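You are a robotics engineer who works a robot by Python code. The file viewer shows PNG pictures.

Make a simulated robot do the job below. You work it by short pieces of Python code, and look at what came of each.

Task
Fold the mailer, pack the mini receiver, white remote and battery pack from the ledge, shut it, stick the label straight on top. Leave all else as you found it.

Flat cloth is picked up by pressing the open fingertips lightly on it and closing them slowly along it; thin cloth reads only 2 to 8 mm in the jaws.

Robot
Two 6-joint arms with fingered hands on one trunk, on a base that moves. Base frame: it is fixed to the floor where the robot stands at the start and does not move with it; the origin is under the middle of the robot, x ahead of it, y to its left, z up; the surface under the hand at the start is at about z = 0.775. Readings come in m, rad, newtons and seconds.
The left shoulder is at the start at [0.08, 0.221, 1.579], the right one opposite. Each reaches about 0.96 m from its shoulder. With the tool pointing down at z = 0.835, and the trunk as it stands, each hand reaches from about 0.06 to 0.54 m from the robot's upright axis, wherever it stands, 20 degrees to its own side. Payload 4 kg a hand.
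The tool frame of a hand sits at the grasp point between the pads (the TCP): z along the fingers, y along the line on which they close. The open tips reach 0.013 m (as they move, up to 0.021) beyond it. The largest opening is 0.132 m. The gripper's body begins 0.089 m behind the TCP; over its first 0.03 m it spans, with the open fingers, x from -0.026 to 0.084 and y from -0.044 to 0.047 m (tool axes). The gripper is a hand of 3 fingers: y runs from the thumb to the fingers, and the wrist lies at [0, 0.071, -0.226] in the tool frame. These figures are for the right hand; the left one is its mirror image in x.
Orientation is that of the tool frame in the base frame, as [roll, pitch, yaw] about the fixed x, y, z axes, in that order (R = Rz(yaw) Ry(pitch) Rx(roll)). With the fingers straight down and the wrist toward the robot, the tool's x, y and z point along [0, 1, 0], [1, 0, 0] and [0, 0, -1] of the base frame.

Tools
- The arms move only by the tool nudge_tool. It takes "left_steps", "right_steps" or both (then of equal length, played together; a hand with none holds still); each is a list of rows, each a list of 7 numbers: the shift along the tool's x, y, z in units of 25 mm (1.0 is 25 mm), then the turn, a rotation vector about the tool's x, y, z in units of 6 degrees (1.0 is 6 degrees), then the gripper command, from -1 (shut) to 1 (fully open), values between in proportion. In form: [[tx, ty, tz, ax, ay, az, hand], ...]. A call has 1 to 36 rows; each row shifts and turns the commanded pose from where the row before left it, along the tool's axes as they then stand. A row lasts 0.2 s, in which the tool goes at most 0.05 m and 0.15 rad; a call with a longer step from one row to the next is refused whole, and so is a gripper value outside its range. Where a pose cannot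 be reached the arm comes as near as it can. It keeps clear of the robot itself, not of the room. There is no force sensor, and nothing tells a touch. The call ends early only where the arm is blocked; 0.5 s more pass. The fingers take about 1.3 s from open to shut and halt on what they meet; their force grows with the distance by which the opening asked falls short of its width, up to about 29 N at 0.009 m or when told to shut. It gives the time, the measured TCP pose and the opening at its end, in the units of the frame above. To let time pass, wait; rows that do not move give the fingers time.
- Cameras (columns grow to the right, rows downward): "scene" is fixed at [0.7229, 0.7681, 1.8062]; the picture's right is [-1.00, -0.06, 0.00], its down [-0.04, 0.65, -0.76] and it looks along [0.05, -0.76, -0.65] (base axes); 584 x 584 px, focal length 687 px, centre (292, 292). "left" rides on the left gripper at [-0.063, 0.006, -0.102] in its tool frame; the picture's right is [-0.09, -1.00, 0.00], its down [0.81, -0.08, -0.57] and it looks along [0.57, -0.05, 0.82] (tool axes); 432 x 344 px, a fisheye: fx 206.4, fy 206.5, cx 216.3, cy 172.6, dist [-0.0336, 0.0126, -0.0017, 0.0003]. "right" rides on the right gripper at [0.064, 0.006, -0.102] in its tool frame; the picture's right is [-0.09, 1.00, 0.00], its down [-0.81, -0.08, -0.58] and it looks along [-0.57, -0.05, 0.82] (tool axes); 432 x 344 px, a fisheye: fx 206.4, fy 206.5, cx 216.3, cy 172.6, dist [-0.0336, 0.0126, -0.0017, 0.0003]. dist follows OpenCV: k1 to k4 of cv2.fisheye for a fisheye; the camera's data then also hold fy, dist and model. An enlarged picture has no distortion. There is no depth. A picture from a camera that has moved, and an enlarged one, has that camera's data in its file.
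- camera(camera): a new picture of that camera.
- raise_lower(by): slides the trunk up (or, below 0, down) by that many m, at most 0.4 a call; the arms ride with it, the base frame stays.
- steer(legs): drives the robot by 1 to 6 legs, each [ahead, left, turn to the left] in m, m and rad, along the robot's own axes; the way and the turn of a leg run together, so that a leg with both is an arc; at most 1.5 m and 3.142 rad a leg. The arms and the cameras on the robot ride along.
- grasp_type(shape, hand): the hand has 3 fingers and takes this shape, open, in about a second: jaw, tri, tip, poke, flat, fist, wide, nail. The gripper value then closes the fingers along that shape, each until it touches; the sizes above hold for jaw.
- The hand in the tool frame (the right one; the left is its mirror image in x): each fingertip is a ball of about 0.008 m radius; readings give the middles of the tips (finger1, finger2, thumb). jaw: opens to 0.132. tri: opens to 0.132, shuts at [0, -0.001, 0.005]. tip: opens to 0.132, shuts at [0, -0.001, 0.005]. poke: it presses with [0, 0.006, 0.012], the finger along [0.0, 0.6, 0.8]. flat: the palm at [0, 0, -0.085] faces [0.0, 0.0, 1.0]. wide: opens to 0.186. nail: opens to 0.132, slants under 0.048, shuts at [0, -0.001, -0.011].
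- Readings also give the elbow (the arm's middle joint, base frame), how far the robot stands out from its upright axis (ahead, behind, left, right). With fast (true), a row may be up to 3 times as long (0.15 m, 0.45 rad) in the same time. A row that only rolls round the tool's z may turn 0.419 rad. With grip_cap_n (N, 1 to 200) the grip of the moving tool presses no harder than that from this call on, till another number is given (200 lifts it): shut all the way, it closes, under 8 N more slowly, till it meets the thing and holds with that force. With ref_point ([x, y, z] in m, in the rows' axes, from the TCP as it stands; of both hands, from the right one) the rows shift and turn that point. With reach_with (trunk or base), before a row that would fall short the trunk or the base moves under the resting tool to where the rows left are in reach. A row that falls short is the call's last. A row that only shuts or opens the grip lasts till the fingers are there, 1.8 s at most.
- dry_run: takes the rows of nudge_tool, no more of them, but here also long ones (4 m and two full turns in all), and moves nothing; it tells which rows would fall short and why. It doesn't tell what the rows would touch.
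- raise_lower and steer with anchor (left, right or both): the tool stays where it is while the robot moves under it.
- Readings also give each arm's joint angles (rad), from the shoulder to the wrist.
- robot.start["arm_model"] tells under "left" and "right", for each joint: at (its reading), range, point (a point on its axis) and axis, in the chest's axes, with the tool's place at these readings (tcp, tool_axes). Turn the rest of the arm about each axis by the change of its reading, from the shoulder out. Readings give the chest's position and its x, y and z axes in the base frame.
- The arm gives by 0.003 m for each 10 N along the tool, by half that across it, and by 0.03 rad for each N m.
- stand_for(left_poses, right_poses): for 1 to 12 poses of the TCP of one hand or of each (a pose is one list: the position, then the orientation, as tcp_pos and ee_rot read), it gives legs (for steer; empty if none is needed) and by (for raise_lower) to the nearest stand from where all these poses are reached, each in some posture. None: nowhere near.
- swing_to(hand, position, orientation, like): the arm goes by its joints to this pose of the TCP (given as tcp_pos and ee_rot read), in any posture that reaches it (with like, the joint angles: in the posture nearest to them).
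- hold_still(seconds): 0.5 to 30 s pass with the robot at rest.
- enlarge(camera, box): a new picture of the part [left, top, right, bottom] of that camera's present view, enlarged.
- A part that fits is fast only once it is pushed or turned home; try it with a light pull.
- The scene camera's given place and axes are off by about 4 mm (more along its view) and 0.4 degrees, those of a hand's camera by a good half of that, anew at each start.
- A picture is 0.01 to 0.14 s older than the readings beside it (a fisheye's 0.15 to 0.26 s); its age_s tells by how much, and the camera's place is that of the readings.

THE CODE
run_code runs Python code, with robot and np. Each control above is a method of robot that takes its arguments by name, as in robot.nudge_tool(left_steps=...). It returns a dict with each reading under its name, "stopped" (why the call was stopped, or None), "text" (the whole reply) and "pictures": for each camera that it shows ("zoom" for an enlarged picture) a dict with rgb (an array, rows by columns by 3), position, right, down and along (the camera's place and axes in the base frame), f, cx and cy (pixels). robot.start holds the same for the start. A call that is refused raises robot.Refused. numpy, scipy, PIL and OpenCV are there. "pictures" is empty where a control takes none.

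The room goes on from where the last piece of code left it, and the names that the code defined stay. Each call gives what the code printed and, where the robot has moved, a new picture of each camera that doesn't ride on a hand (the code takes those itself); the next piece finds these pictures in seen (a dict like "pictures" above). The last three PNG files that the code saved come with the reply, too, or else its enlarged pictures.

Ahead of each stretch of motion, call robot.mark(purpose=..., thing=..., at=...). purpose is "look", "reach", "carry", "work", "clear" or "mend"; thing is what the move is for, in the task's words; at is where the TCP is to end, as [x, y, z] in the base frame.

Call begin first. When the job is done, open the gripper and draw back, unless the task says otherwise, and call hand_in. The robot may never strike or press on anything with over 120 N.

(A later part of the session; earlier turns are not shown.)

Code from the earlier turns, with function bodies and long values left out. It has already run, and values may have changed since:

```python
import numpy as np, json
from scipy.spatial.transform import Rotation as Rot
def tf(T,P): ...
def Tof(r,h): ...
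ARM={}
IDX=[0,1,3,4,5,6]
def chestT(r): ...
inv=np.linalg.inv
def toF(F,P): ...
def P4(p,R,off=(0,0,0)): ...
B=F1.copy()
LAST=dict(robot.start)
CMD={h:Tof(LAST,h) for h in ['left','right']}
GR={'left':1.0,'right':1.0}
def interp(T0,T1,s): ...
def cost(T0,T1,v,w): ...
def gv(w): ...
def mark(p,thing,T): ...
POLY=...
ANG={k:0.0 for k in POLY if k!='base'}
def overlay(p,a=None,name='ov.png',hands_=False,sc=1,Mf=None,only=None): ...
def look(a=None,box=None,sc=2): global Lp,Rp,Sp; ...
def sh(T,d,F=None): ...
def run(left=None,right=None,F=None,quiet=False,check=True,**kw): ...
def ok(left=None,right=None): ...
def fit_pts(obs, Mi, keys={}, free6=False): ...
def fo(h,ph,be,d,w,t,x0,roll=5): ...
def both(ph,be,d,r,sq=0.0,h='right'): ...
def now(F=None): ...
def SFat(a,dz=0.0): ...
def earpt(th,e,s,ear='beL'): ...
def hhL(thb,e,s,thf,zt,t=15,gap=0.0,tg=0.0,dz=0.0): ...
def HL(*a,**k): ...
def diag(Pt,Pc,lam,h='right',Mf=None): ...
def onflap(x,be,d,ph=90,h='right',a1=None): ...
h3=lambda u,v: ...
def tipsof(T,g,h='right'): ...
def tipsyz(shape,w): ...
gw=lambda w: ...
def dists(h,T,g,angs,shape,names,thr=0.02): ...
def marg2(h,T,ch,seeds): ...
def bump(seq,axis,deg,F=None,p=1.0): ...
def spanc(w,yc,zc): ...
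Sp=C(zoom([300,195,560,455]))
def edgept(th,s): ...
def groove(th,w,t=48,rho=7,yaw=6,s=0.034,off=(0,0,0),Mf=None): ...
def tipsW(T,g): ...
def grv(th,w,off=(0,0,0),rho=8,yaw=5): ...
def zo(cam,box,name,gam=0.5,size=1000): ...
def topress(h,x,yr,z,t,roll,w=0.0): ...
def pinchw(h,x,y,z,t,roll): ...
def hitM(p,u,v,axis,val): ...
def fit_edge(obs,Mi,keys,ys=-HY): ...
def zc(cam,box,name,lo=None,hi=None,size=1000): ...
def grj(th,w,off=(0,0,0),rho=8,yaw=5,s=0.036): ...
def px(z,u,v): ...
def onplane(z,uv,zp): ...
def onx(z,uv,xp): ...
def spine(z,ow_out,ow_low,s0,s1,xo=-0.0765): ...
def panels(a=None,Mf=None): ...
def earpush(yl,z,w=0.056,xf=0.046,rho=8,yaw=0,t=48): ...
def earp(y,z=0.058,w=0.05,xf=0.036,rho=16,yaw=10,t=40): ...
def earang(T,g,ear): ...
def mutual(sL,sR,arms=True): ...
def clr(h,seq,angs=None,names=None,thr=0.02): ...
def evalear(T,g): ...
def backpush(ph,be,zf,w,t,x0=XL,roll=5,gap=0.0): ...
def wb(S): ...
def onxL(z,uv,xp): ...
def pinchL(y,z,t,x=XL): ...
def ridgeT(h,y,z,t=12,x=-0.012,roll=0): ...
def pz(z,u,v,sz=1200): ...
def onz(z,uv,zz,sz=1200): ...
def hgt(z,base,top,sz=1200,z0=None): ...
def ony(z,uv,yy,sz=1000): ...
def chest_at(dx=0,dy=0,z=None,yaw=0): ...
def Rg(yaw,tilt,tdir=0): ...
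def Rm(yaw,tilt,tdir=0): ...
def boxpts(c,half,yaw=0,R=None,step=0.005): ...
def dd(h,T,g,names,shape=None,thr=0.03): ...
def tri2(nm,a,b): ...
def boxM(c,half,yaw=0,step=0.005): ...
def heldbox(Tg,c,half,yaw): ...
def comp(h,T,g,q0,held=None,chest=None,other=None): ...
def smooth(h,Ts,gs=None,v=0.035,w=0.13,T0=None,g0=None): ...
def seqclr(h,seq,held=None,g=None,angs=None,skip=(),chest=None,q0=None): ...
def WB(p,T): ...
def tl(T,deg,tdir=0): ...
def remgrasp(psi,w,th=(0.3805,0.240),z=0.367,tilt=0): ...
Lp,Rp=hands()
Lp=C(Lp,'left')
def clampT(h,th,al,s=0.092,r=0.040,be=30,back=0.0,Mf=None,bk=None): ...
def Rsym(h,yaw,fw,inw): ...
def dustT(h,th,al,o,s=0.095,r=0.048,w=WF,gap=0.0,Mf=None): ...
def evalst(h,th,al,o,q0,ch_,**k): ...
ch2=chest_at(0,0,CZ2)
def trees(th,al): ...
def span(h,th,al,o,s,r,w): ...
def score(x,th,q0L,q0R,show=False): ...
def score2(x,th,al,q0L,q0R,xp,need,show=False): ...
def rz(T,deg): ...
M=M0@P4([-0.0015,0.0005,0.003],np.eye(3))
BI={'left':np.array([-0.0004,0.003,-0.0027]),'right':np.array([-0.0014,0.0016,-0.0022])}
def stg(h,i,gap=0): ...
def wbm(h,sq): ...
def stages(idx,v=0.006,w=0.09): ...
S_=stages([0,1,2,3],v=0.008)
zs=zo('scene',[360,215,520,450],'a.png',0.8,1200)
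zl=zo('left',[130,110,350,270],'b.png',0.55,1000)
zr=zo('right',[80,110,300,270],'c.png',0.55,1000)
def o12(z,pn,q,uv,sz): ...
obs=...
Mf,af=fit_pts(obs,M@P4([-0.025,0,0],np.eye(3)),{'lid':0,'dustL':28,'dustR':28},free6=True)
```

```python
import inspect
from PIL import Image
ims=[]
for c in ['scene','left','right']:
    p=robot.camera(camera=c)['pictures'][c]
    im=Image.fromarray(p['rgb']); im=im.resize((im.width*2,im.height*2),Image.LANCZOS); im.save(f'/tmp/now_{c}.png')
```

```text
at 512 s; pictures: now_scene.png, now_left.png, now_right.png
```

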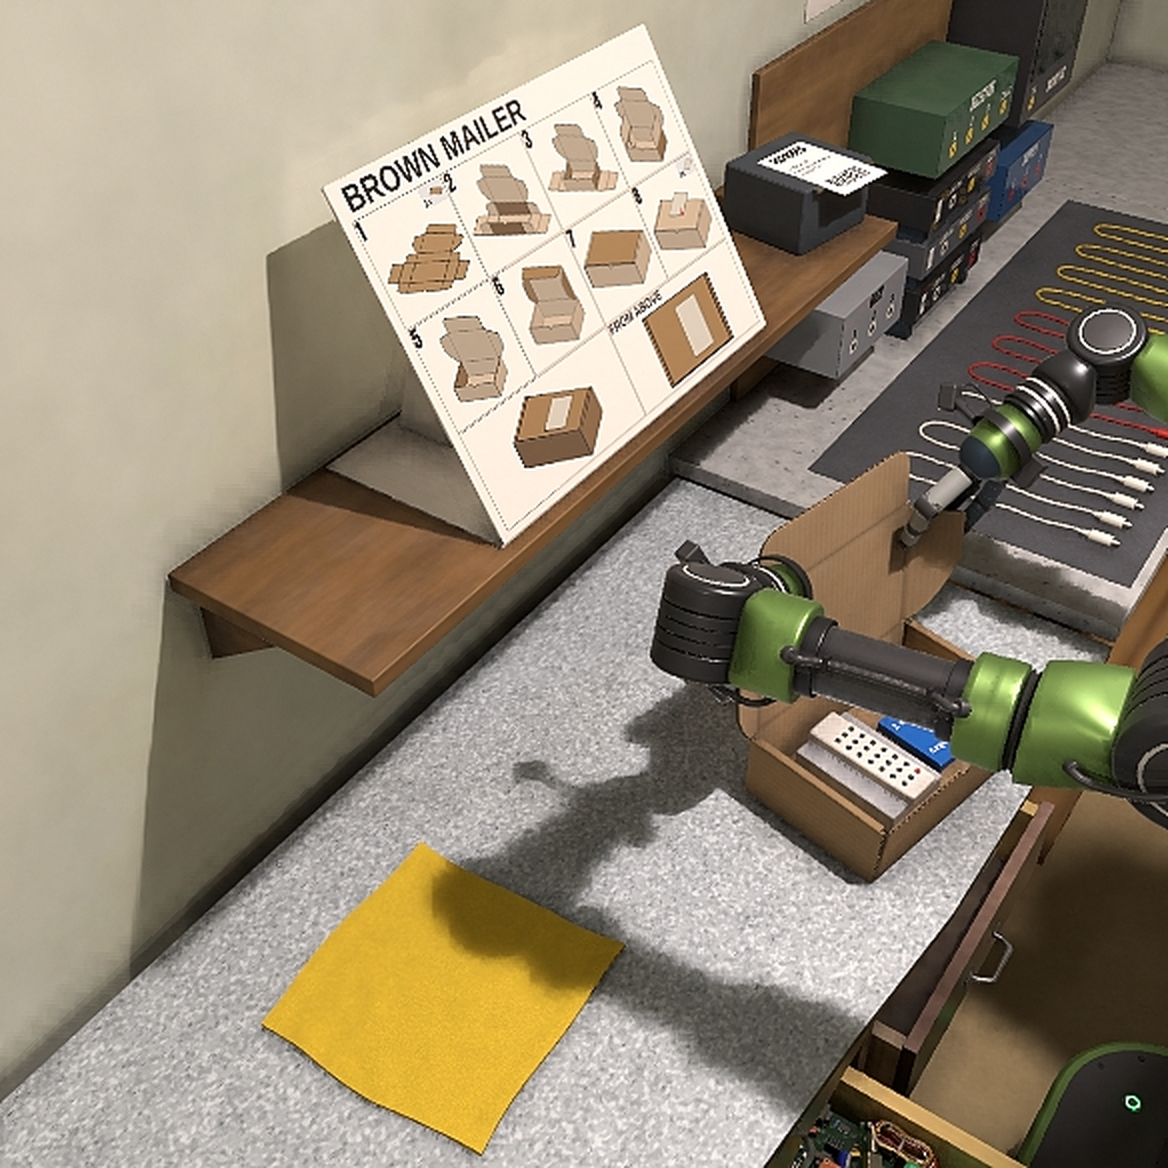

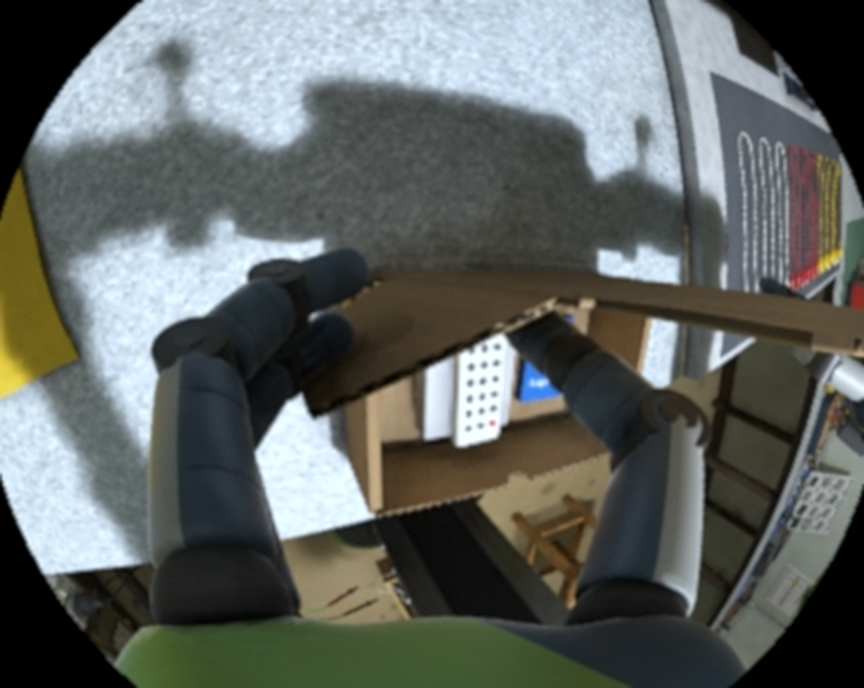

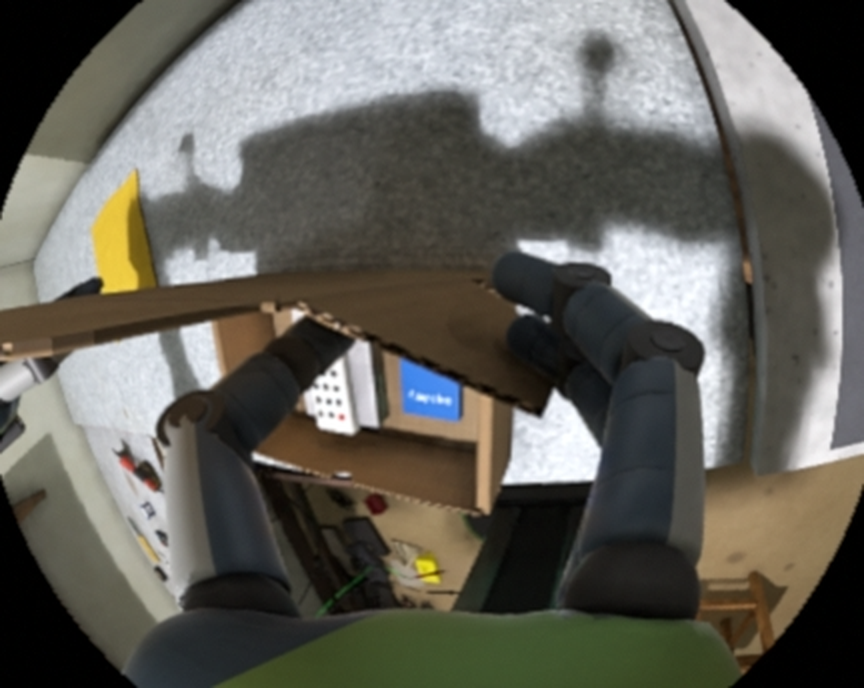

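```python
print(IDX, np.round(ch2[:3,3],3), np.round(chestT(LAST)[:3,3],3))
for h in ('left','right'): print(h,np.round(LAST[h+'_joints'] if h+'_joints' in LAST else [0],2))
print([k for k in LAST])
print(np.round(inv(M)@Mf,4))
```

```text
[0, 1, 3, 4, 5, 6] [0.068 0.067 1.54 ] [0.074 0.062 1.538]
left [0]
right [0]
['stopped', 'text', 'clock', 'left_tcp_pos', 'left_ee_rot', 'left_gripper_width', 'left_shape', 'left_fingertips', 'left_joint angles', 'left_elbow', 'right_tcp_pos', 'right_ee_rot', 'right_gripper_width', 'right_shape', 'right_fingertips', 'right_joint angles', 'right_elbow', 'trunk travel left (down, up)', 'robot x, y, heading', 'stands out', 'chest position', 'chest axes', 'pictures', 'arm_model', 'right hand out of reach, approached as far as the arm can', "left joints allow a turn about the tool's z of", "right joints allow a turn about the tool's z of"]
[[ 1.      0.002  -0.0056 -0.0262]
 [-0.0019  0.9999  0.016  -0.0016]
 [ 0.0056 -0.016   0.9999  0.0009]
 [ 0.      0.      0.      1.    ]]
at 512 s; pictures: none, as the robot has not moved
```

```python
from scipy.optimize import minimize
ch2=chestT(LAST)
qL0=np.array(LAST['left_joint angles']);qR0=np.array(LAST['right_joint angles']);print(qL0.round(2),qR0.round(2))
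print(ARM['left']['rng'].round(2).tolist())
PTC={}
xp=np.array([94,20,21,0.095,0.048,0.046]);qs=[qL0,qR0];NEW=[]
sc_=np.array([10,10,10,0.01,0.005,0.01])
import time;t0=time.time()
for th,al in ((38,1),(52,2),(66,3)):
    f=lambda u: score2(xp+u*sc_,th,al,qs[0],qs[1],xp,True)[0]+max(0,(xp+u*sc_)[4]-0.053)*300+max(0,0.042-(xp+u*sc_)[4])*300+max(0,(xp+u*sc_)[3]-0.105)*100+max(0,0.088-(xp+u*sc_)[3])*100
    best=None
    for u0 in ([1,0,0,0,0,0],[0.5,0,0,0,0,1.5]):
        s=minimize(f,np.array(u0,float),method='Nelder-Mead',options=dict(maxfev=220,initial_simplex=np.array(u0,float)+np.r_[np.zeros((1,6)),np.eye(6)*0.6]))
        if best is None or s.fun<best.fun: best=s
    x=xp+best.x*sc_;c,qs=score2(x,th,al,qs[0],qs[1],xp,True,show=True);print(np.round(qs,2));xp=x;NEW.append((th,al,x))
print(time.time()-t0)
```

```text
[ 0.12  0.26  0.    1.27  1.11 -1.64  1.13] [ 0.12 -0.06  0.    1.66  1.08 -1.29  1.38]
[[-1.87, 1.87], [-1.15, 2.16], [0.0, 0.0], [0.22, 2.57], [-2.86, 2.86], [-2.01, 2.01], [-3.0, 3.0]]
38 1 [100.654  16.708  18.977   0.104   0.05    0.048] pad 59 thumb [0.278 0.104 0.012] clr 4.1 1.5 0.1 marg [0.43 0.75] c 0.295
[[ 0.11  0.32  0.    1.23  1.09 -1.57  1.29]
 [ 0.11 -0.    0.    1.64  1.03 -1.25  1.57]]
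52 2 [109.104  15.849  16.698   0.105   0.05    0.051] pad 55 thumb [0.28  0.097 0.012] clr 5.4 1.5 0.2 marg [0.53 0.86] c 0.333
[[ 0.08  0.25  0.    1.34  1.06 -1.47  1.46]
 [ 0.06 -0.04  0.    1.7   0.96 -1.13  1.76]]
66 3 [117.491  17.273  17.299   0.105   0.048   0.051] pad 51 thumb [0.282 0.091 0.012] clr 4.0 1.5 0.1 marg [0.64 0.83] c 0.339
[[ 0.08  0.19  0.    1.41  1.09 -1.37  1.56]
 [ 0.02 -0.09  0.    1.74  0.94 -0.99  1.87]]
9.602687120437622
at 512 s; pictures: none, as the robot has not moved
```

```python
xp=np.array([94,20,21,0.095,0.048,0.046]);qs=[qL0,qR0];NEW=[]
def opt(th,al,xp,qs,need,sfix,rlo=0.042,rhi=0.052,u0s=([1,0,0,0,0],[0.5,0,0,0,1.5],[0,0.5,0.5,0,0])):
    sc=np.array([10,10,10,0.005,0.01])
    def X(u):
        x=xp.copy();x[[0,1,2,4,5]]+=u*sc;x[3]=sfix;return x
    f=lambda u: score2(X(u),th,al,qs[0],qs[1],xp,need)[0]+max(0,X(u)[4]-rhi)*300+max(0,rlo-X(u)[4])*300
    best=None
    for u0 in u0s:
        s=minimize(f,np.array(u0,float),method='Nelder-Mead',options=dict(maxfev=220,initial_simplex=np.array(u0,float)+np.r_[np.zeros((1,5)),np.eye(5)*0.6]))
        if best is None or s.fun<best.fun: best=s
    x=X(best.x);c,qs=score2(x,th,al,qs[0],qs[1],xp,need,show=True);return x,qs
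for th,al,need,s_ in ((38,1,1,.095),(52,2,1,.095),(66,3,1,.095),(80,4,1,.095),(95,5,1,.095)):
    xp,qs=opt(th,al,xp,qs,need,s_);NEW.append((th,al,xp.copy()))
    T=dustT('left',th,al,xp[:3],s=xp[3],r=xp[4],w=xp[5])[0]
    print('   ',list(dists('left',T,gv(xp[5]),{'lid':al,'dustL':th,'dustR':th},None,list(POLY),0.012).items())[:8])
```

```text
38 1 [101.052  18.81   20.372   0.095   0.048   0.046] pad 58 thumb [0.27  0.105 0.012] clr 4.0 1.5 0.5 marg [0.45 0.78] c 0.284
    [('ftipA-dustL', 2), ('nail-lid', 3), ('ttip-lid', 4), ('nailA-dustL', 6), ('ttip-dustL', 6), ('f2A-dustL', 7), ('t2-lid', 8), ('t2-tuck', 10)]
52 2 [109.827  17.809  19.54    0.095   0.047   0.045] pad 55 thumb [0.271 0.101 0.012] clr 5.3 1.5 0.2 marg [0.54 0.9 ] c 0.342
    [('ftipA-dustL', 1), ('nail-lid', 3), ('nailA-dustL', 5), ('ttip-lid', 5), ('t2-lid', 7), ('t2-tuck', 8), ('ttip-dustL', 8), ('f2A-dustL', 9)]
66 3 [117.551  17.98   17.934   0.095   0.046   0.047] pad 51 thumb [0.271 0.094 0.012] clr 4.2 1.5 0.2 marg [0.65 0.86] c 0.316
    [('ftipA-dustL', 1), ('nail-lid', 3), ('nailA-dustL', 4), ('t2-lid', 5), ('ttip-lid', 5), ('t2-tuck', 6), ('t1-tuck', 8), ('ttip-tuck', 8)]
80 4 [122.167  18.855  15.433   0.095   0.046   0.052] pad 43 thumb [0.272 0.081 0.013] clr 4.3 1.5 0.1 marg [0.75 0.82] c 0.296
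    [('ftipA-dustL', 1), ('nail-lid', 3), ('nailA-dustL', 4), ('ttip-lid', 5), ('t2-lid', 6), ('t2-tuck', 6), ('t1-tuck', 7), ('ttip-tuck', 8)]
95 5 [126.278  20.591  15.438   0.095   0.047   0.055] pad 35 thumb [0.274 0.067 0.013] clr 4.5 1.5 -0.1 marg [0.84 0.81] c 0.283
    [('ftipA-dustL', 1), ('nail-lid', 3), ('nailA-dustL', 5), ('ttip-lid', 5), ('t2-lid', 6), ('t2-tuck', 6), ('t1-tuck', 7), ('ttip-tuck', 7)]
at 512 s; pictures: none, as the robot has not moved
```

```python
M_old=M.copy()
def Ms(dx,dy=0): return sh(M_old,[dx,dy,0],M_old)
for h in ('left','right'):
    T=Tof(LAST,h);PT=panels({'lid':0,'dustL':27,'dustR':27},Ms(-0.0262,-0.0016));nm='dustL' if h=='left' else 'dustR'
    tp=tf(T,LAST[h+'_fingertips']);print(h,tf(inv(PT['lid']),tp[2]).round(4),tf(inv(PT[nm]),tp[:2]).round(4).tolist())
def stg2(h,st,Mf,gap=0):
    th,al,x=st;return sh(dustT(h,th,al,x[:3],s=x[3],r=x[4],w=x[5],Mf=Mf,gap=gap)[0],BI[h],M_old),gv(x[5])
def both(wps,v=0.005,w=0.07):
    prev={h:(CMD[h],GR[h]) for h in wps};out={h:[] for h in wps}
    for k in range(len(wps['left'])):
        n=max(1,max(int(np.ceil(cost(prev[h][0],wps[h][k][0],v,w))) for h in wps))
        for h in wps:
            out[h]+=[(interp(prev[h][0],wps[h][k][0],j/n),prev[h][1]+(wps[h][k][1]-prev[h][1])*j/n) for j in range(1,n+1)];prev[h]=wps[h][k]
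    return out
W_={h:[stg2(h,NEW[i],Ms(dx,-0.001)) for i,dx in ((0,-0.017),(1,-0.008),(2,0.0))] for h in ('left','right')}
for h in W_: print(h,toF(M_old,CMD[h][:3,3]),[toF(M_old,T[:3,3]).tolist() for T,g in W_[h]],GR[h],[g for T,g in W_[h]])
S=both(W_);print(len(S['left']),ok(**S),mutual(S['left'],S['right']))
```

```text
left [0.2691 0.1053 0.0064] [[0.2531, 0.1491, -0.0286], [0.2412, 0.1624, -0.0126]]
right [ 0.2686 -0.0967  0.0074] [[0.2518, -0.1471, -0.0287], [0.2397, -0.1585, -0.0104]]
left [0.0571 0.1334 0.1814] [[0.0553224762732073, 0.13808292245949647, 0.182052397582666], [0.056513839082500406, 0.13328010382464814, 0.1827371172939818], [0.05807849451054414, 0.1251366421927955, 0.1828110244728296]] -0.3030303030303031 [np.float64(-0.3092729936810281), np.float64(-0.3184287884687075), np.float64(-0.2953615137384705)]
right [ 0.0561 -0.1253  0.1819] [[0.05432247627320719, -0.13198292245949647, 0.18255239758266606], [0.055513839082500294, -0.12718010382464817, 0.18323711729398184], [0.05707849451054414, -0.11903664219279556, 0.18331102447282965]] -0.3030303030303031 [np.float64(-0.3092729936810281), np.float64(-0.3184287884687075), np.float64(-0.2953615137384705)]
['every row is in reach']
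7 True [167, 173, 170, 168, 166, 159, 152]
at 512 s; pictures: scene
```

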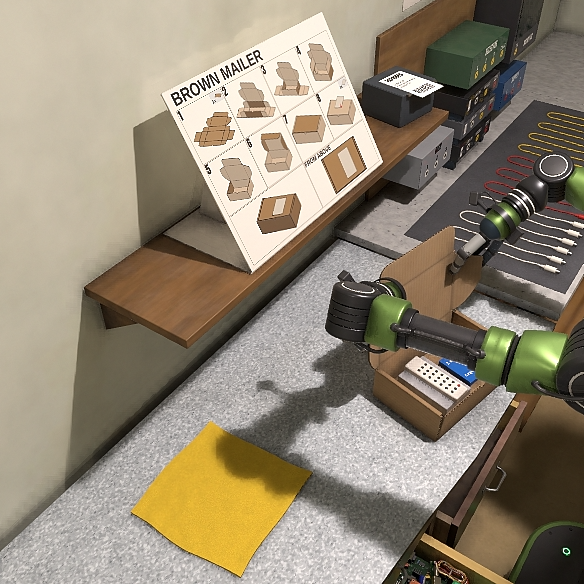

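```python
W_={h:[stg2(h,NEW[i],Ms(dx,-0.001)) for i,dx in ((0,-0.015),(1,-0.007),(2,0.001))] for h in ('left','right')}
S=both(W_,v=0.004,w=0.04);print(len(S['left']))
mark('work','mailer dust flaps',S['left'][-1][0])
run(**S,F=M_old)
robot.hold_still(seconds=0.5)
M=Ms(0.001,-0.001);PTC={};ANG.update(lid=3,dustL=66,dustR=66)
look(None,[305,200,525,450])
```

```text
13
left tcp [0.0581 0.1202 0.186 ] meas-cmd(mm) [-1.  -4.9  3.2] ang 0.11 w 0.042 tips [[0.0605, 0.1457, 0.1729], [0.0367, 0.1395, 0.1672], [0.069, 0.096, 0.1942]]
right tcp [ 0.0579 -0.121   0.1852] meas-cmd(mm) [-0.2 -2.   1.9] ang 0.24 w 0.0406 tips [[0.0612, -0.1461, 0.1722], [0.0371, -0.1413, 0.1653], [0.0678, -0.0975, 0.1929]]
stopped None clock 515.0
chest tilt [-0.0018  0.0001]
at 516 s; pictures: scene, s.png, l.png, r.png
```

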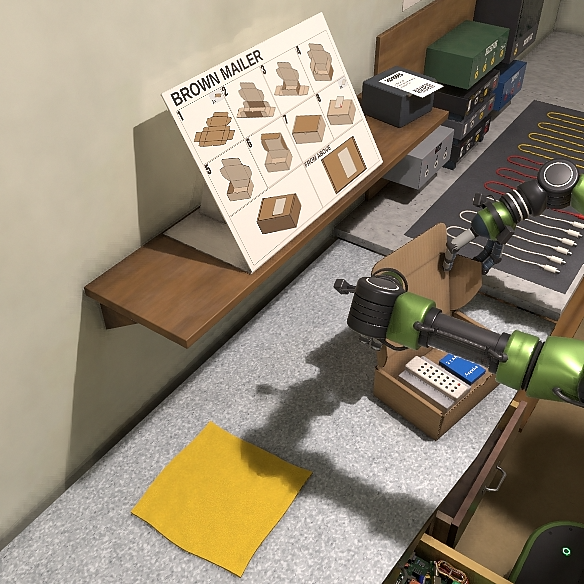

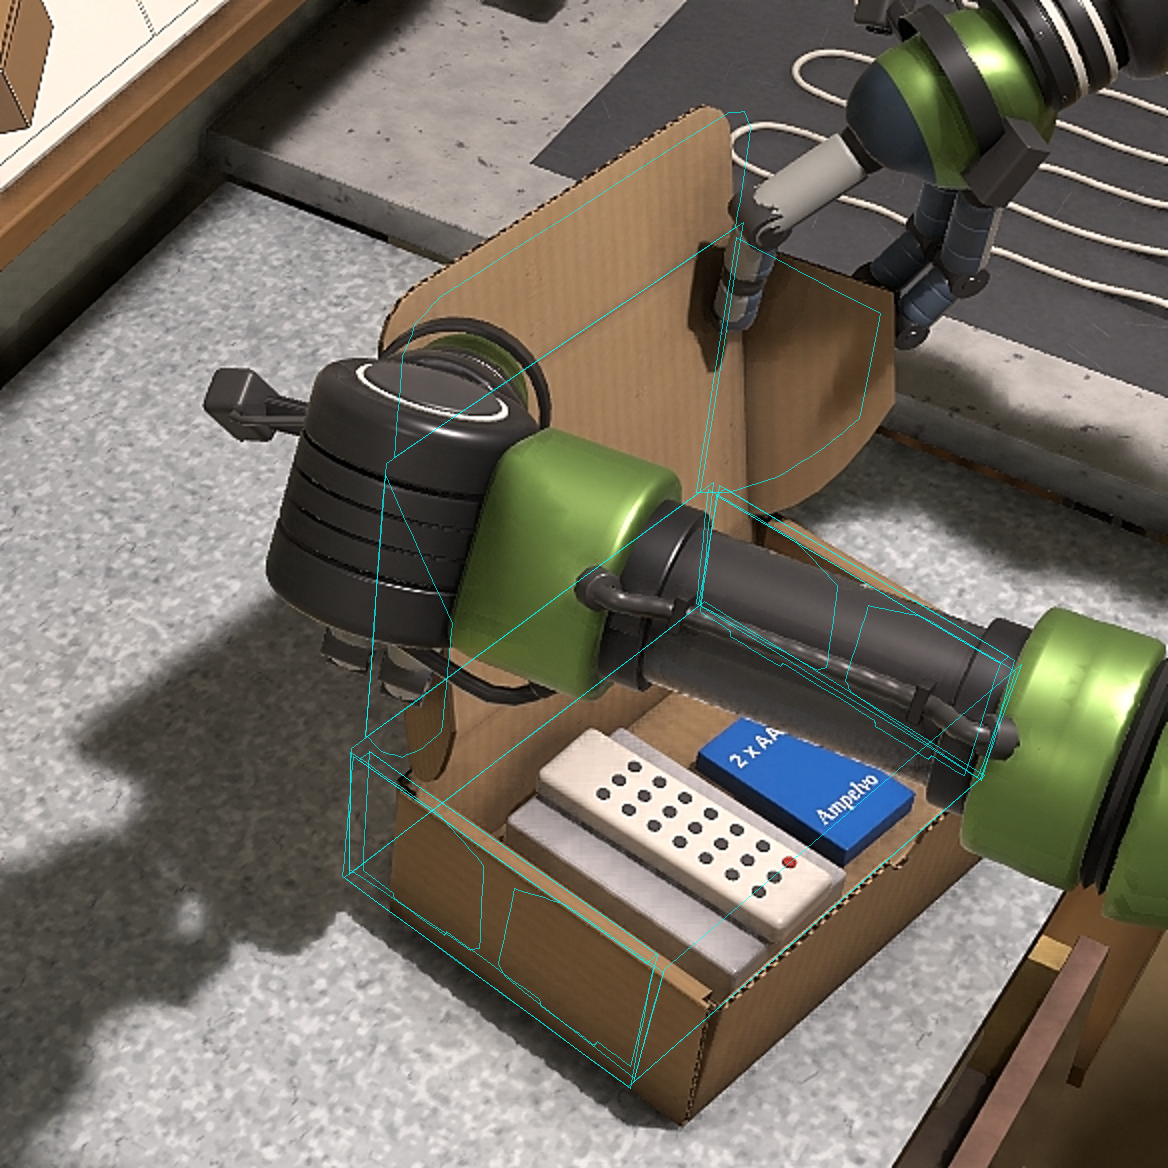

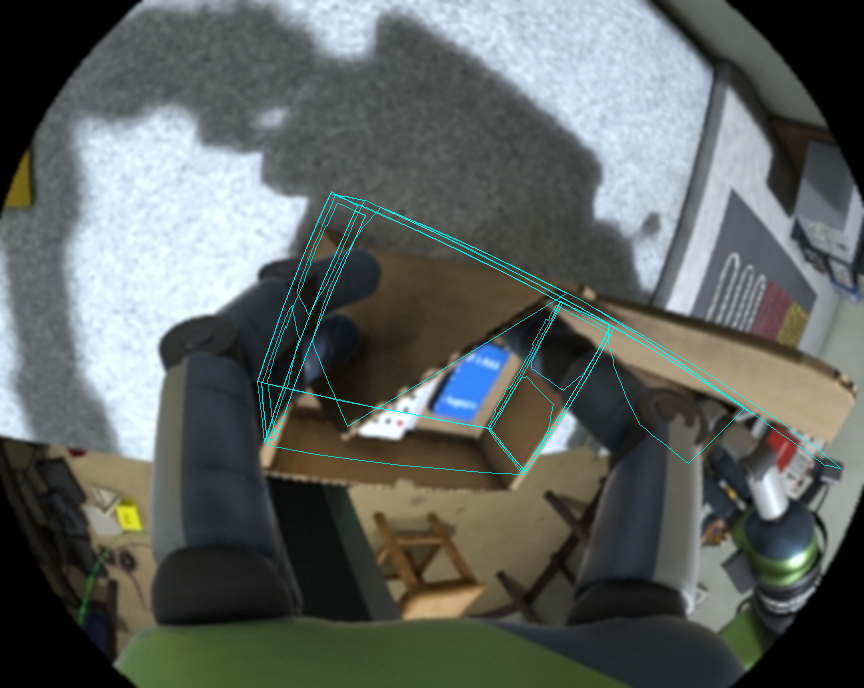

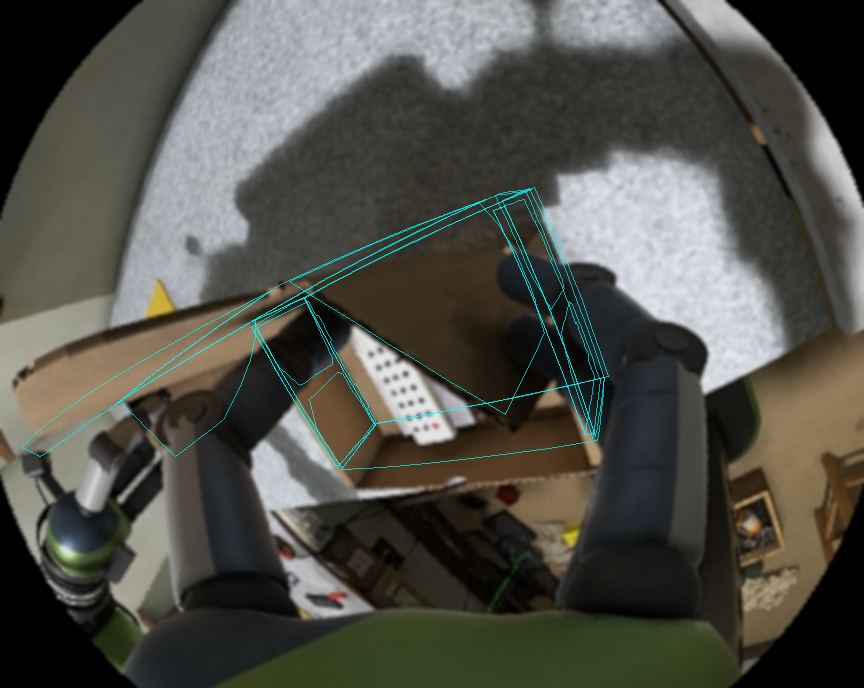

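```python
print({k:v for k,v in POLY.items() if k in('dustL','tuck','lid','front','back','outL','spL')})
M=Ms(-0.0262,-0.0016);PTC={};ANG.update(lid=-9,dustL=63,dustR=63)
overlay(Sp,None,'s.png',sc=2);overlay(Lp,None,'l.png',sc=2);overlay(Rp,None,'r.png',sc=2)
```

```text
{'front': [(-0.0765, -0.1215), (-0.0765, 0.1215), (-0.1495, 0.1215), (-0.1495, -0.1215)], 'back': [(0.0765, -0.1215), (0.0765, 0.1215), (0.1495, 0.1215), (0.1495, -0.1215)], 'lid': [(0.1495, -0.1125), (0.1495, 0.1125), (0.2985, 0.1125), (0.2985, -0.1125)], 'tuck': [(0.2985, -0.1075), (0.2985, 0.1075), (0.348, 0.1075), (0.36, 0.101), (0.3655, 0.088), (0.3655, -0.088), (0.36, -0.101), (0.348, -0.1075)], 'outL': [(-0.0775, 0.1245), (0.0775, 0.1245), (0.0775, 0.198), (-0.0775, 0.198)], 'spL': [(-0.0745, 0.198), (0.0745, 0.198), (0.0745, 0.2045), (-0.0745, 0.2045)], 'dustL': [(0.151, 0.1125), (0.156, 0.128), (0.17, 0.146), (0.19, 0.162), (0.213, 0.1765), (0.27, 0.1765), (0.2925, 0.1125)]}
at 516 s; pictures: s.png, l.png, r.png
```

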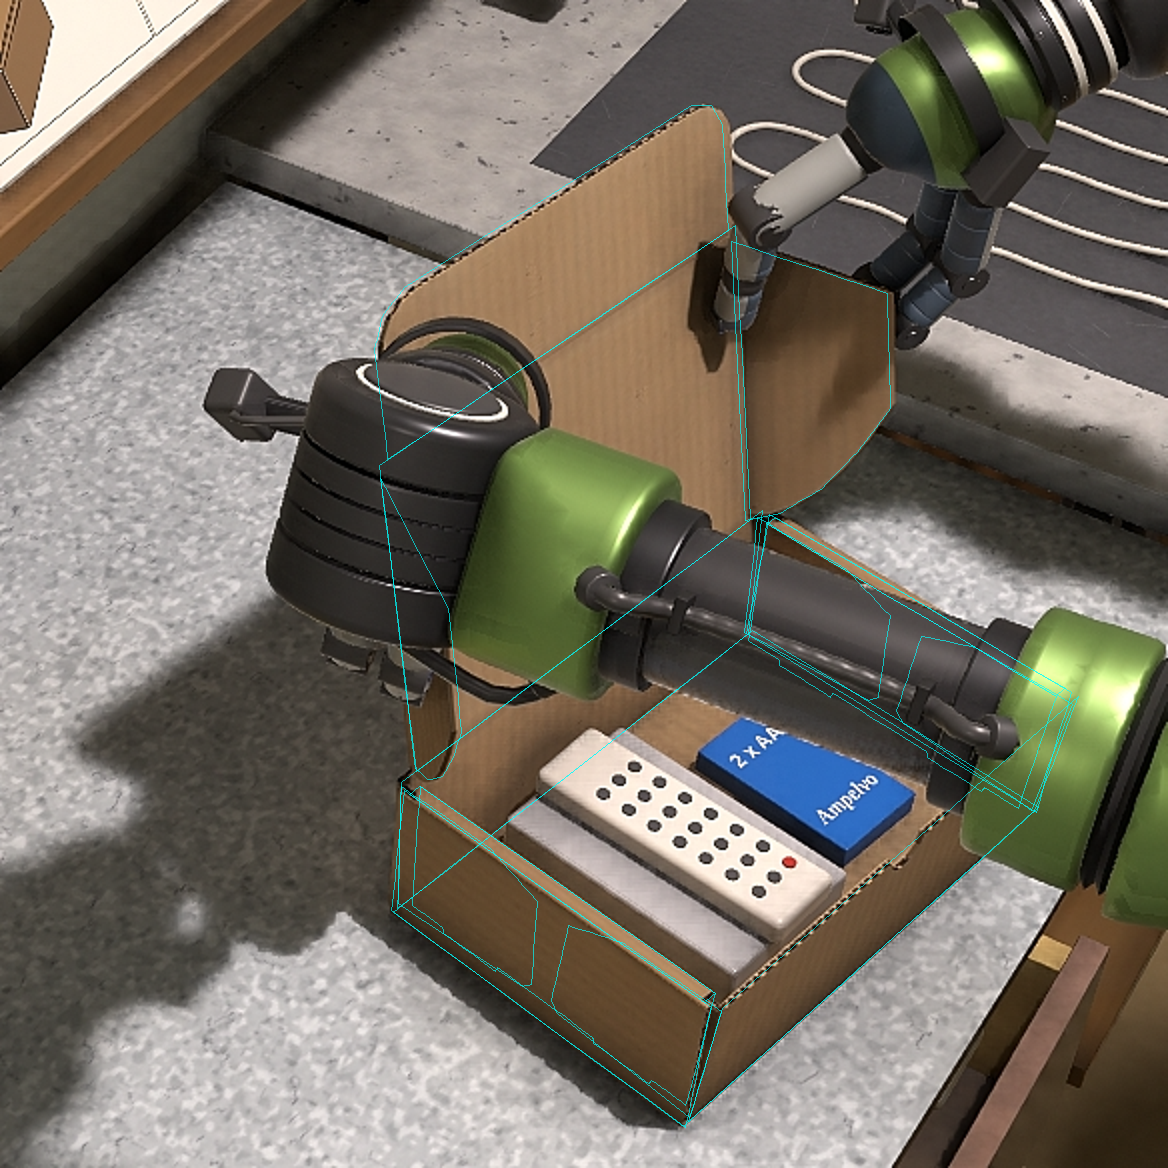

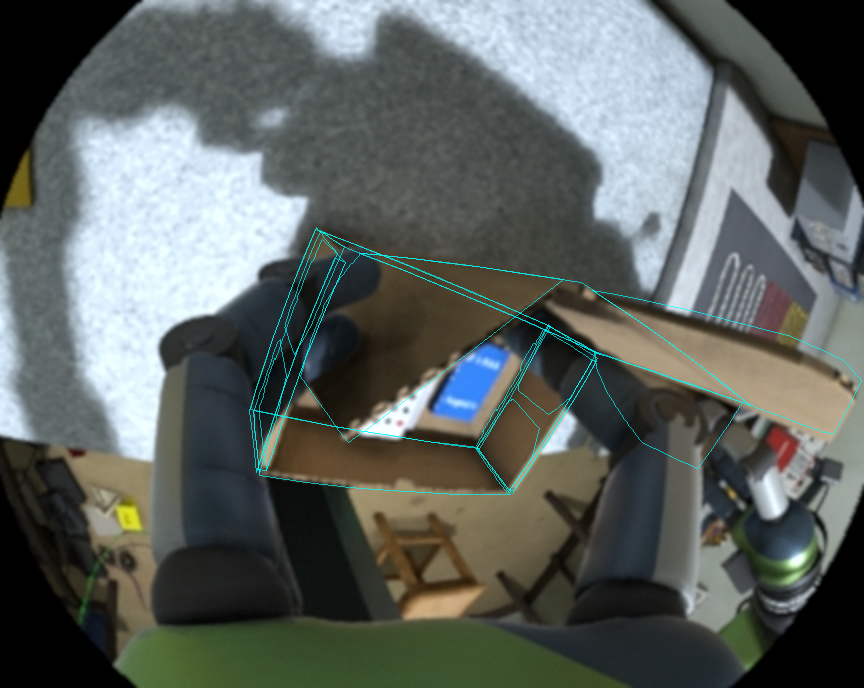

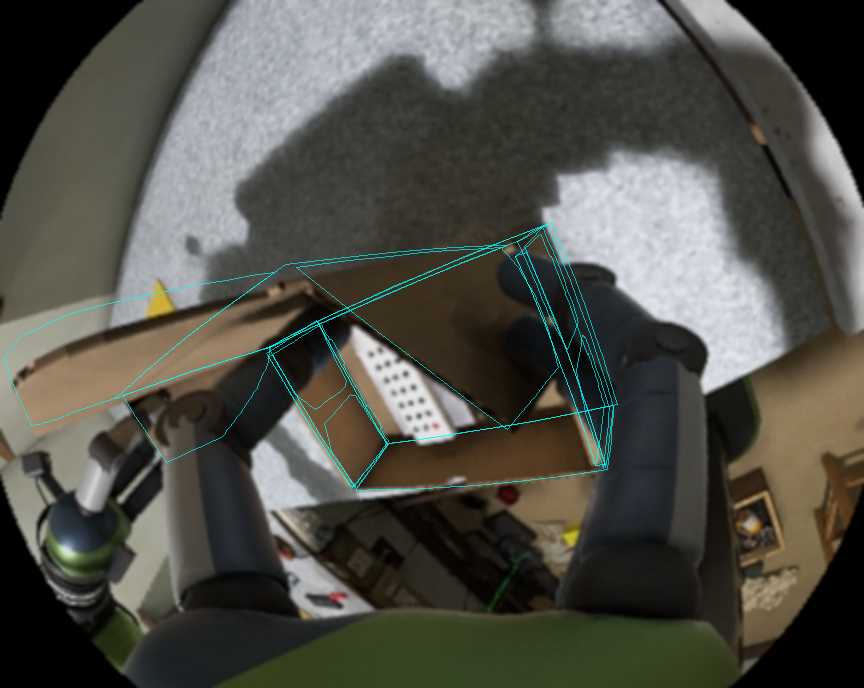

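```python
ANG.update(lid=-8,dustL=62,dustR=62)
for h in ('left','right'):
    T=Tof(LAST,h);PT=panels();nm='dustL' if h=='left' else 'dustR'
    tp=tf(T,LAST[h+'_fingertips']);print(h,np.round(LAST[h+'_fingertips'],4).tolist(),tf(inv(PT['lid']),tp[2]).round(4),tf(inv(PT[nm]),tp[:2]).round(4).tolist())
ch2=chestT(LAST);qs=[np.array(LAST['left_joint angles']),np.array(LAST['right_joint angles'])]
def opt2(th,al,xp,qs,need,sfix,rfix,wfix,u0s=([-1,0,0],[0,0.5,0.5],[-1,1,1])):
    def X(u):
        x=xp.copy();x[:3]+=u*10;x[3:]=sfix,rfix,wfix;return x
    f=lambda u: score2(X(u),th,al,qs[0],qs[1],xp,need)[0]
    best=None
    for u0 in u0s:
        s=minimize(f,np.array(u0,float),method='Nelder-Mead',options=dict(maxfev=120,initial_simplex=np.array(u0,float)+np.r_[np.zeros((1,3)),np.eye(3)*0.6]))
        if best is None or s.fun<best.fun: best=s
    x=X(best.x);c,qs=score2(x,th,al,qs[0],qs[1],xp,need,show=True);return x,qs
xp=NEW[2][2].copy();N2=[]
for th,al,s_ in ((80,-6,.092),(96,-3,.092),(97,12,.091),(97,26,.090),(97,38,.089),(97,50,.088),(97,58,.088)):
    xp,qs=opt2(th,al,xp,qs,0,s_,0.046,0.042);N2.append((th,al,xp.copy()))
    T=dustT('left',th,al,xp[:3],s=xp[3],r=xp[4],w=xp[5])[0]
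    print('   ',list(dists('left',T,gv(xp[5]),{'lid':al,'dustL':th,'dustR':th},None,list(POLY),0.016).items())[:7])
```

```text
left [[-0.0116, 0.0259, 0.0048], [0.013, 0.0315, 0.0048], [-0.0001, -0.0276, 0.0032]] [0.2711 0.0976 0.0119] [[0.2484, 0.1427, -0.0233], [0.2379, 0.1594, -0.0075]]
right [[0.0121, 0.0252, 0.005], [-0.0124, 0.0325, 0.0058], [-0.0005, -0.0265, 0.0031]] [ 0.2695 -0.0959  0.0129] [[0.248, -0.1424, -0.0243], [0.2361, -0.1597, -0.0097]]
80 -6 [108.766  19.211  14.834   0.092   0.046   0.042] pad 29 thumb [0.264 0.081 0.033] clr 9.1 21.4 0.3 marg [0.6 0.8] c 0.199
    [('ftipA-dustL', 1), ('nailA-dustL', 6), ('ftipB-dustL', 12), ('f2A-dustL', 13)]
96 -3 [108.766  19.211  14.834   0.092   0.046   0.042] pad 22 thumb [0.264 0.065 0.036] clr 10.8 24.7 0.3 marg [0.62 0.79] c 0.0
    [('ftipA-dustL', 1), ('nailA-dustL', 6), ('ftipB-dustL', 7), ('nailB-dustL', 11), ('f2A-dustL', 16)]
97 12 [108.766  19.211  14.834   0.091   0.046   0.042] pad 20 thumb [0.259 0.064 0.031] clr 10.7 21.2 0.3 marg [0.62 0.78] c 0.0
    [('ftipA-dustL', 1), ('nailA-dustL', 6), ('ftipB-dustL', 6), ('nailB-dustL', 11), ('f2A-dustL', 16)]
97 26 [107.098  24.476  15.6     0.09    0.046   0.042] pad 19 thumb [0.256 0.063 0.03 ] clr 9.0 20.0 0.3 marg [0.65 0.79] c 0.05
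    [('ftipA-dustL', 1), ('ftipB-dustL', 5), ('nailA-dustL', 6), ('nailB-dustL', 10), ('palm-tuck', 10), ('t1-tuck', 14), ('t2-tuck', 15)]
97 38 [103.885  34.955  18.369   0.089   0.046   0.042] pad 19 thumb [0.258 0.063 0.033] clr 9.0 22.7 0.3 marg [0.64 0.79] c 0.204
    [('ftipA-dustL', 1), ('ftipB-dustL', 4), ('nailA-dustL', 6), ('nailB-dustL', 8), ('palm-tuck', 10)]
97 50 [101.076  44.8    22.579   0.088   0.046   0.042] pad 23 thumb [0.26  0.063 0.035] clr 9.0 24.5 0.3 marg [0.55 0.78] c 0.196
    [('ftipA-dustL', 1), ('ftipB-dustL', 3), ('nailA-dustL', 6), ('nailB-dustL', 7), ('nailA-spL', 10), ('nailA-inL', 10), ('palm-tuck', 10)]
97 58 [97.765 39.578 30.087  0.088  0.046  0.042] pad 28 thumb [0.265 0.065 0.031] clr -0.4 18.9 -2.5 marg [0.38 0.83] c 3.412
    [('ftipA-spL', -1), ('ftipA-inL', -1), ('ftipA-outL', 0), ('ftipB-dustL', 1), ('t1-tuck', 1), ('palm-tuck', 1), ('ftipA-dustL', 2)]
at 516 s; pictures: none, as the robot has not moved
```

```python
BI['left']=np.array([0.0005,0.004,-0.003])
def stg3(h,th,al,o,s,r=0.046,w=0.047,gap=0): return sh(dustT(h,th,al,o,s=s,r=r,w=w,gap=gap)[0],BI[h],M),GR[h]
W_={h:[stg3(h,80,-6,(112,19,16),0.089),stg3(h,96,-2,(108,19,15),0.088),stg3(h,97,8,(107,19,15),0.088)] for h in ('left','right')}
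for h in W_: print(h,toF(M,CMD[h][:3,3]),[toF(M,T[:3,3]).round(4).tolist() for T,g in W_[h]])
S=both(W_,v=0.004,w=0.04);print(len(S['left']),ok(**S),mutual(S['left'],S['right']))
mark('work','mailer dust flaps',S['left'][-1][0])
run(**S,F=M)
robot.hold_still(seconds=0.5)
ANG.update(lid=8,dustL=97,dustR=97)
look(None,[305,200,525,450])
for h in ('left','right'): print(np.round(LAST[h+'_fingertips'],4).tolist())
```

```text
left [0.0853 0.1267 0.1828] [[0.0625, 0.1129, 0.1809], [0.0497, 0.0957, 0.1773], [0.0336, 0.0942, 0.1693]]
right [ 0.0843 -0.1174  0.1833] [[0.0606, -0.1038, 0.1817], [0.0478, -0.0866, 0.1781], [0.0317, -0.0851, 0.1701]]
['every row is in reach']
18 True [147, 142, 137, 131, 126, 121, 116, 110, 103, 97, 90, 84, 77, 76, 76, 75, 74, 74]
left tcp [0.0341 0.0905 0.1718] meas-cmd(mm) [ 0.5 -3.8  2.5] ang 0.46 w 0.0446 tips [[0.0411, 0.1207, 0.1599], [0.0181, 0.1131, 0.1553], [0.0418, 0.0594, 0.1786]]
right tcp [ 0.0325 -0.0872  0.1729] meas-cmd(mm) [ 0.8 -2.   2.8] ang 0.39 w 0.046 tips [[0.0387, -0.1176, 0.1606], [0.0173, -0.1116, 0.1555], [0.0395, -0.0562, 0.1798]]
stopped None clock 520.1
chest tilt [-0.0018  0.    ]
[[-0.0123, 0.0304, 0.0053], [0.0123, 0.0295, 0.0044], [0.0001, -0.0325, 0.0041]]
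[[0.0113, 0.0309, 0.0055], [-0.0115, 0.0312, 0.005], [-0.0005, -0.0323, 0.0037]]
at 521 s; pictures: scene, s.png, l.png, r.png
```

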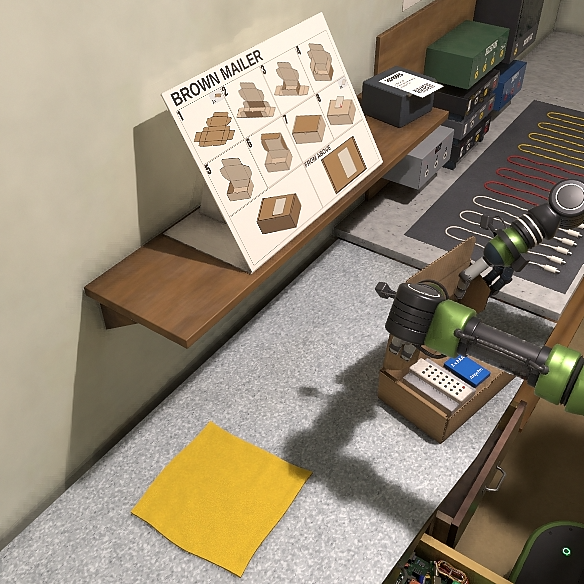

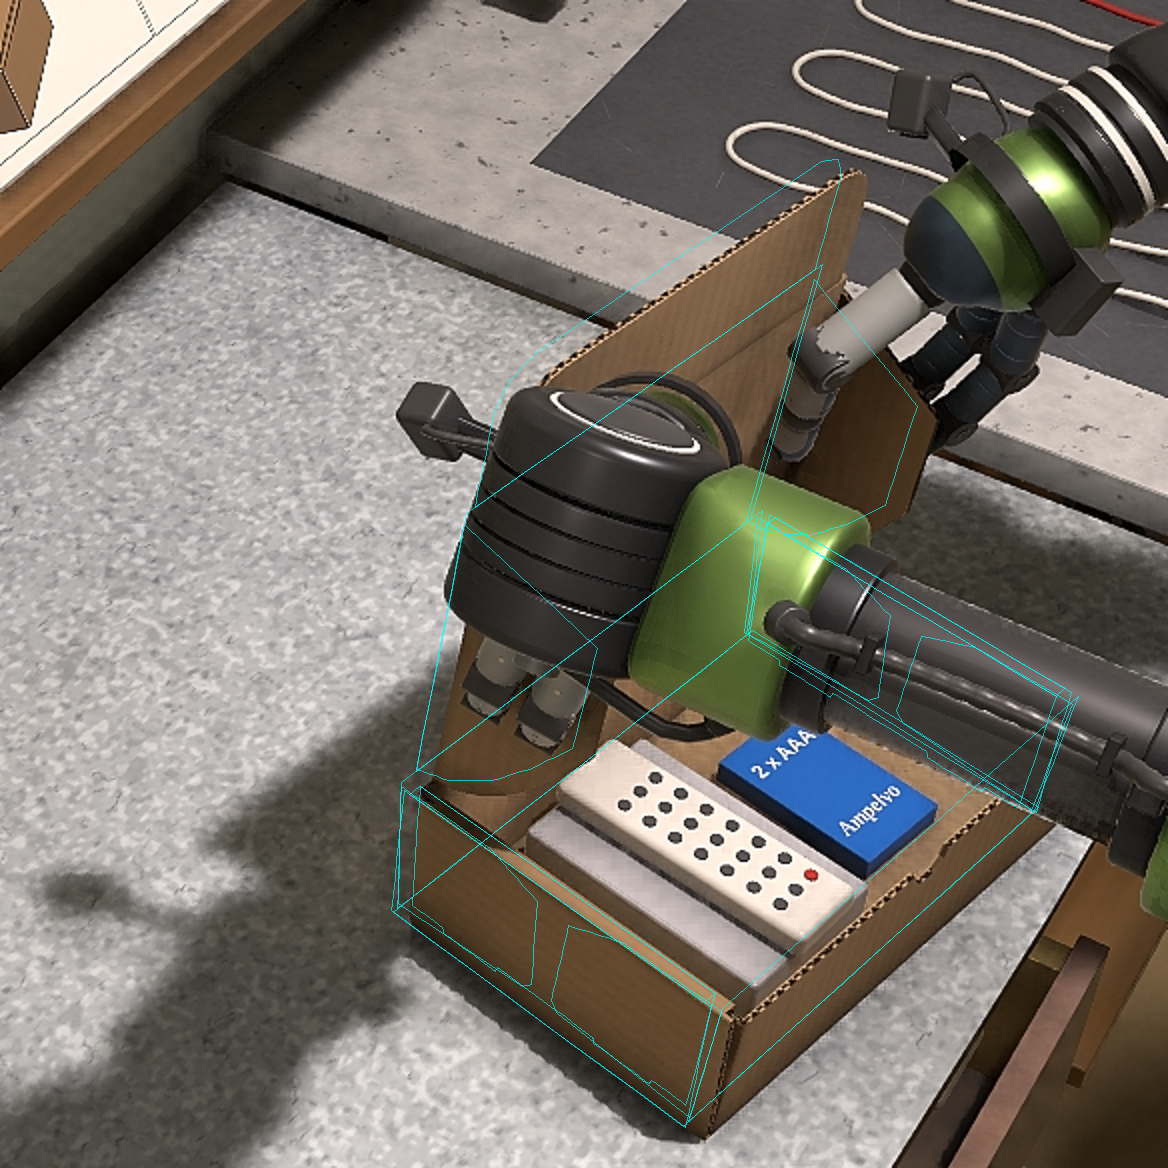

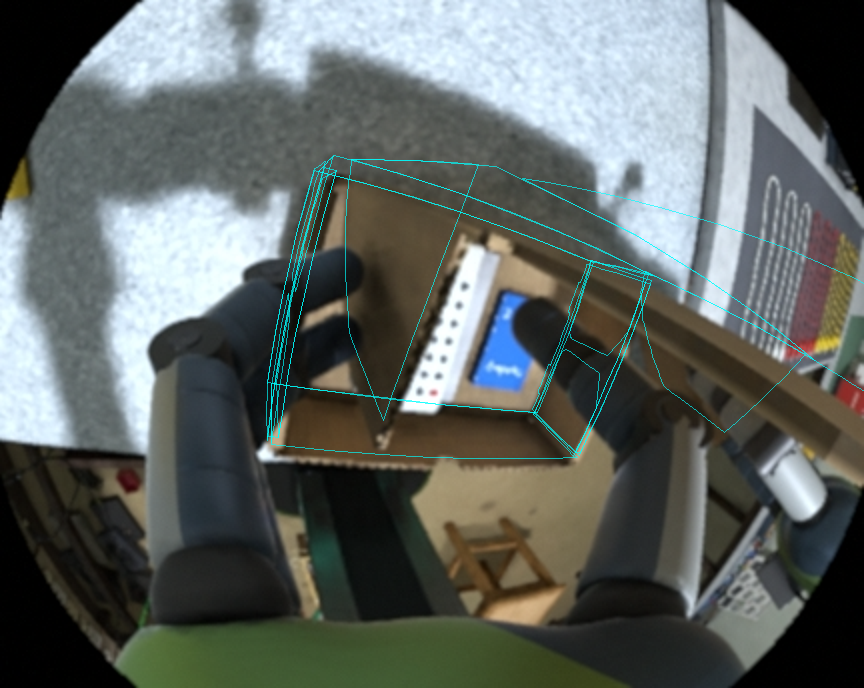

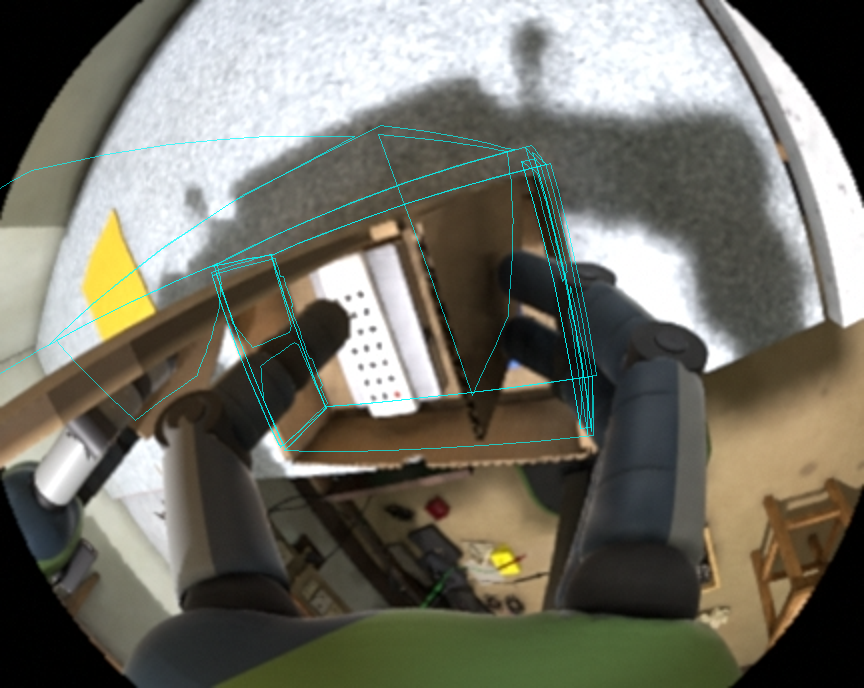

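```python
obs=[(Sp,'base',(-0.0775,0.1245,-0.0015),(705/2,1138/2)),(Sp,'front',(-0.1495,0.1215),(738/2,1019/2)),
(Lp,'front',(-0.1495,0.1215),(272/2,458/2)),(Rp,'front',(-0.1495,-0.118),(592/2,456/2)),(Rp,'front',(-0.1495,0.118),(285/2,461/2)),(Lp,'front',(-0.1495,-0.118),(575/2,462/2)),
(Lp,'dustL',(0.27,0.1765),(382/2,445/2)),(Rp,'dustR',(0.27,-0.1765),(481/2,436/2)),(Lp,'dustL',(0.2925,0.1125),(470/2,236/2)),(Rp,'dustR',(0.2925,-0.1125),(412/2,224/2)),
(Sp,'dustR',(0.27,-0.1765),(940/2,420/2)),(Sp,'dustR',(0.213,-0.1765),(909/2,514/2)),(Sp,'tuck',(0.36,-0.101),(857/2,172/2))]
Mf,af=fit_pts(obs,M,dict(lid=8,dustL=97,dustR=97))
print(np.round(inv(M)@Mf,4))
overlay(Sp,af,'s.png',sc=2,Mf=Mf);overlay(Lp,af,'l.png',sc=2,Mf=Mf);overlay(Rp,af,'r.png',sc=2,Mf=Mf)
for h in ('left','right'):
    T=Tof(LAST,h);PT=panels(af,Mf);nm='dustL' if h=='left' else 'dustR'
    tp=tf(T,LAST[h+'_fingertips']);print(h,tf(inv(PT['lid']),tp[2]).round(4),tf(inv(PT[nm]),tp[:2]).round(4).tolist())
print(toF(B,tf(Mf,[[-0.0775,0.1245,0],[-0.0775,-0.121,0]])))
```

```text
res [[-0.2, 2.2], [0.7, -0.1], [-0.2, -1.5], [-1.0, -2.8], [3.3, -1.3], [-2.4, 3.0], [0.0, 3.7], [0.3, -0.1], [4.4, -0.1], [-2.7, -8.4], [1.3, 2.2], [-0.4, 4.3], [9.6, 1.6]] (array([-0.0668, -0.1302,  0.002 ]), np.float64(-12.95)) [ 0. -0.  0.] {'lid': np.float64(8.9), 'dustL': np.float64(96.5), 'dustR': np.float64(98.0)}
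[[ 0.9999  0.0123  0.     -0.0105]
 [-0.0123  0.9999  0.     -0.0016]
 [ 0.      0.      1.      0.    ]
 [ 0.      0.      0.      1.    ]]
left [0.2575 0.0616 0.0209] [[0.2389, 0.1351, -0.0131], [0.2363, 0.1591, -0.0079]]
right [ 0.2588 -0.0539  0.0216] [[0.2396, -0.1348, -0.0095], [0.2363, -0.1572, -0.0069]]
[[-0.1145  0.0085  0.002 ]
 [-0.1695 -0.2308  0.002 ]]
at 521 s; pictures: s.png, l.png, r.png
```

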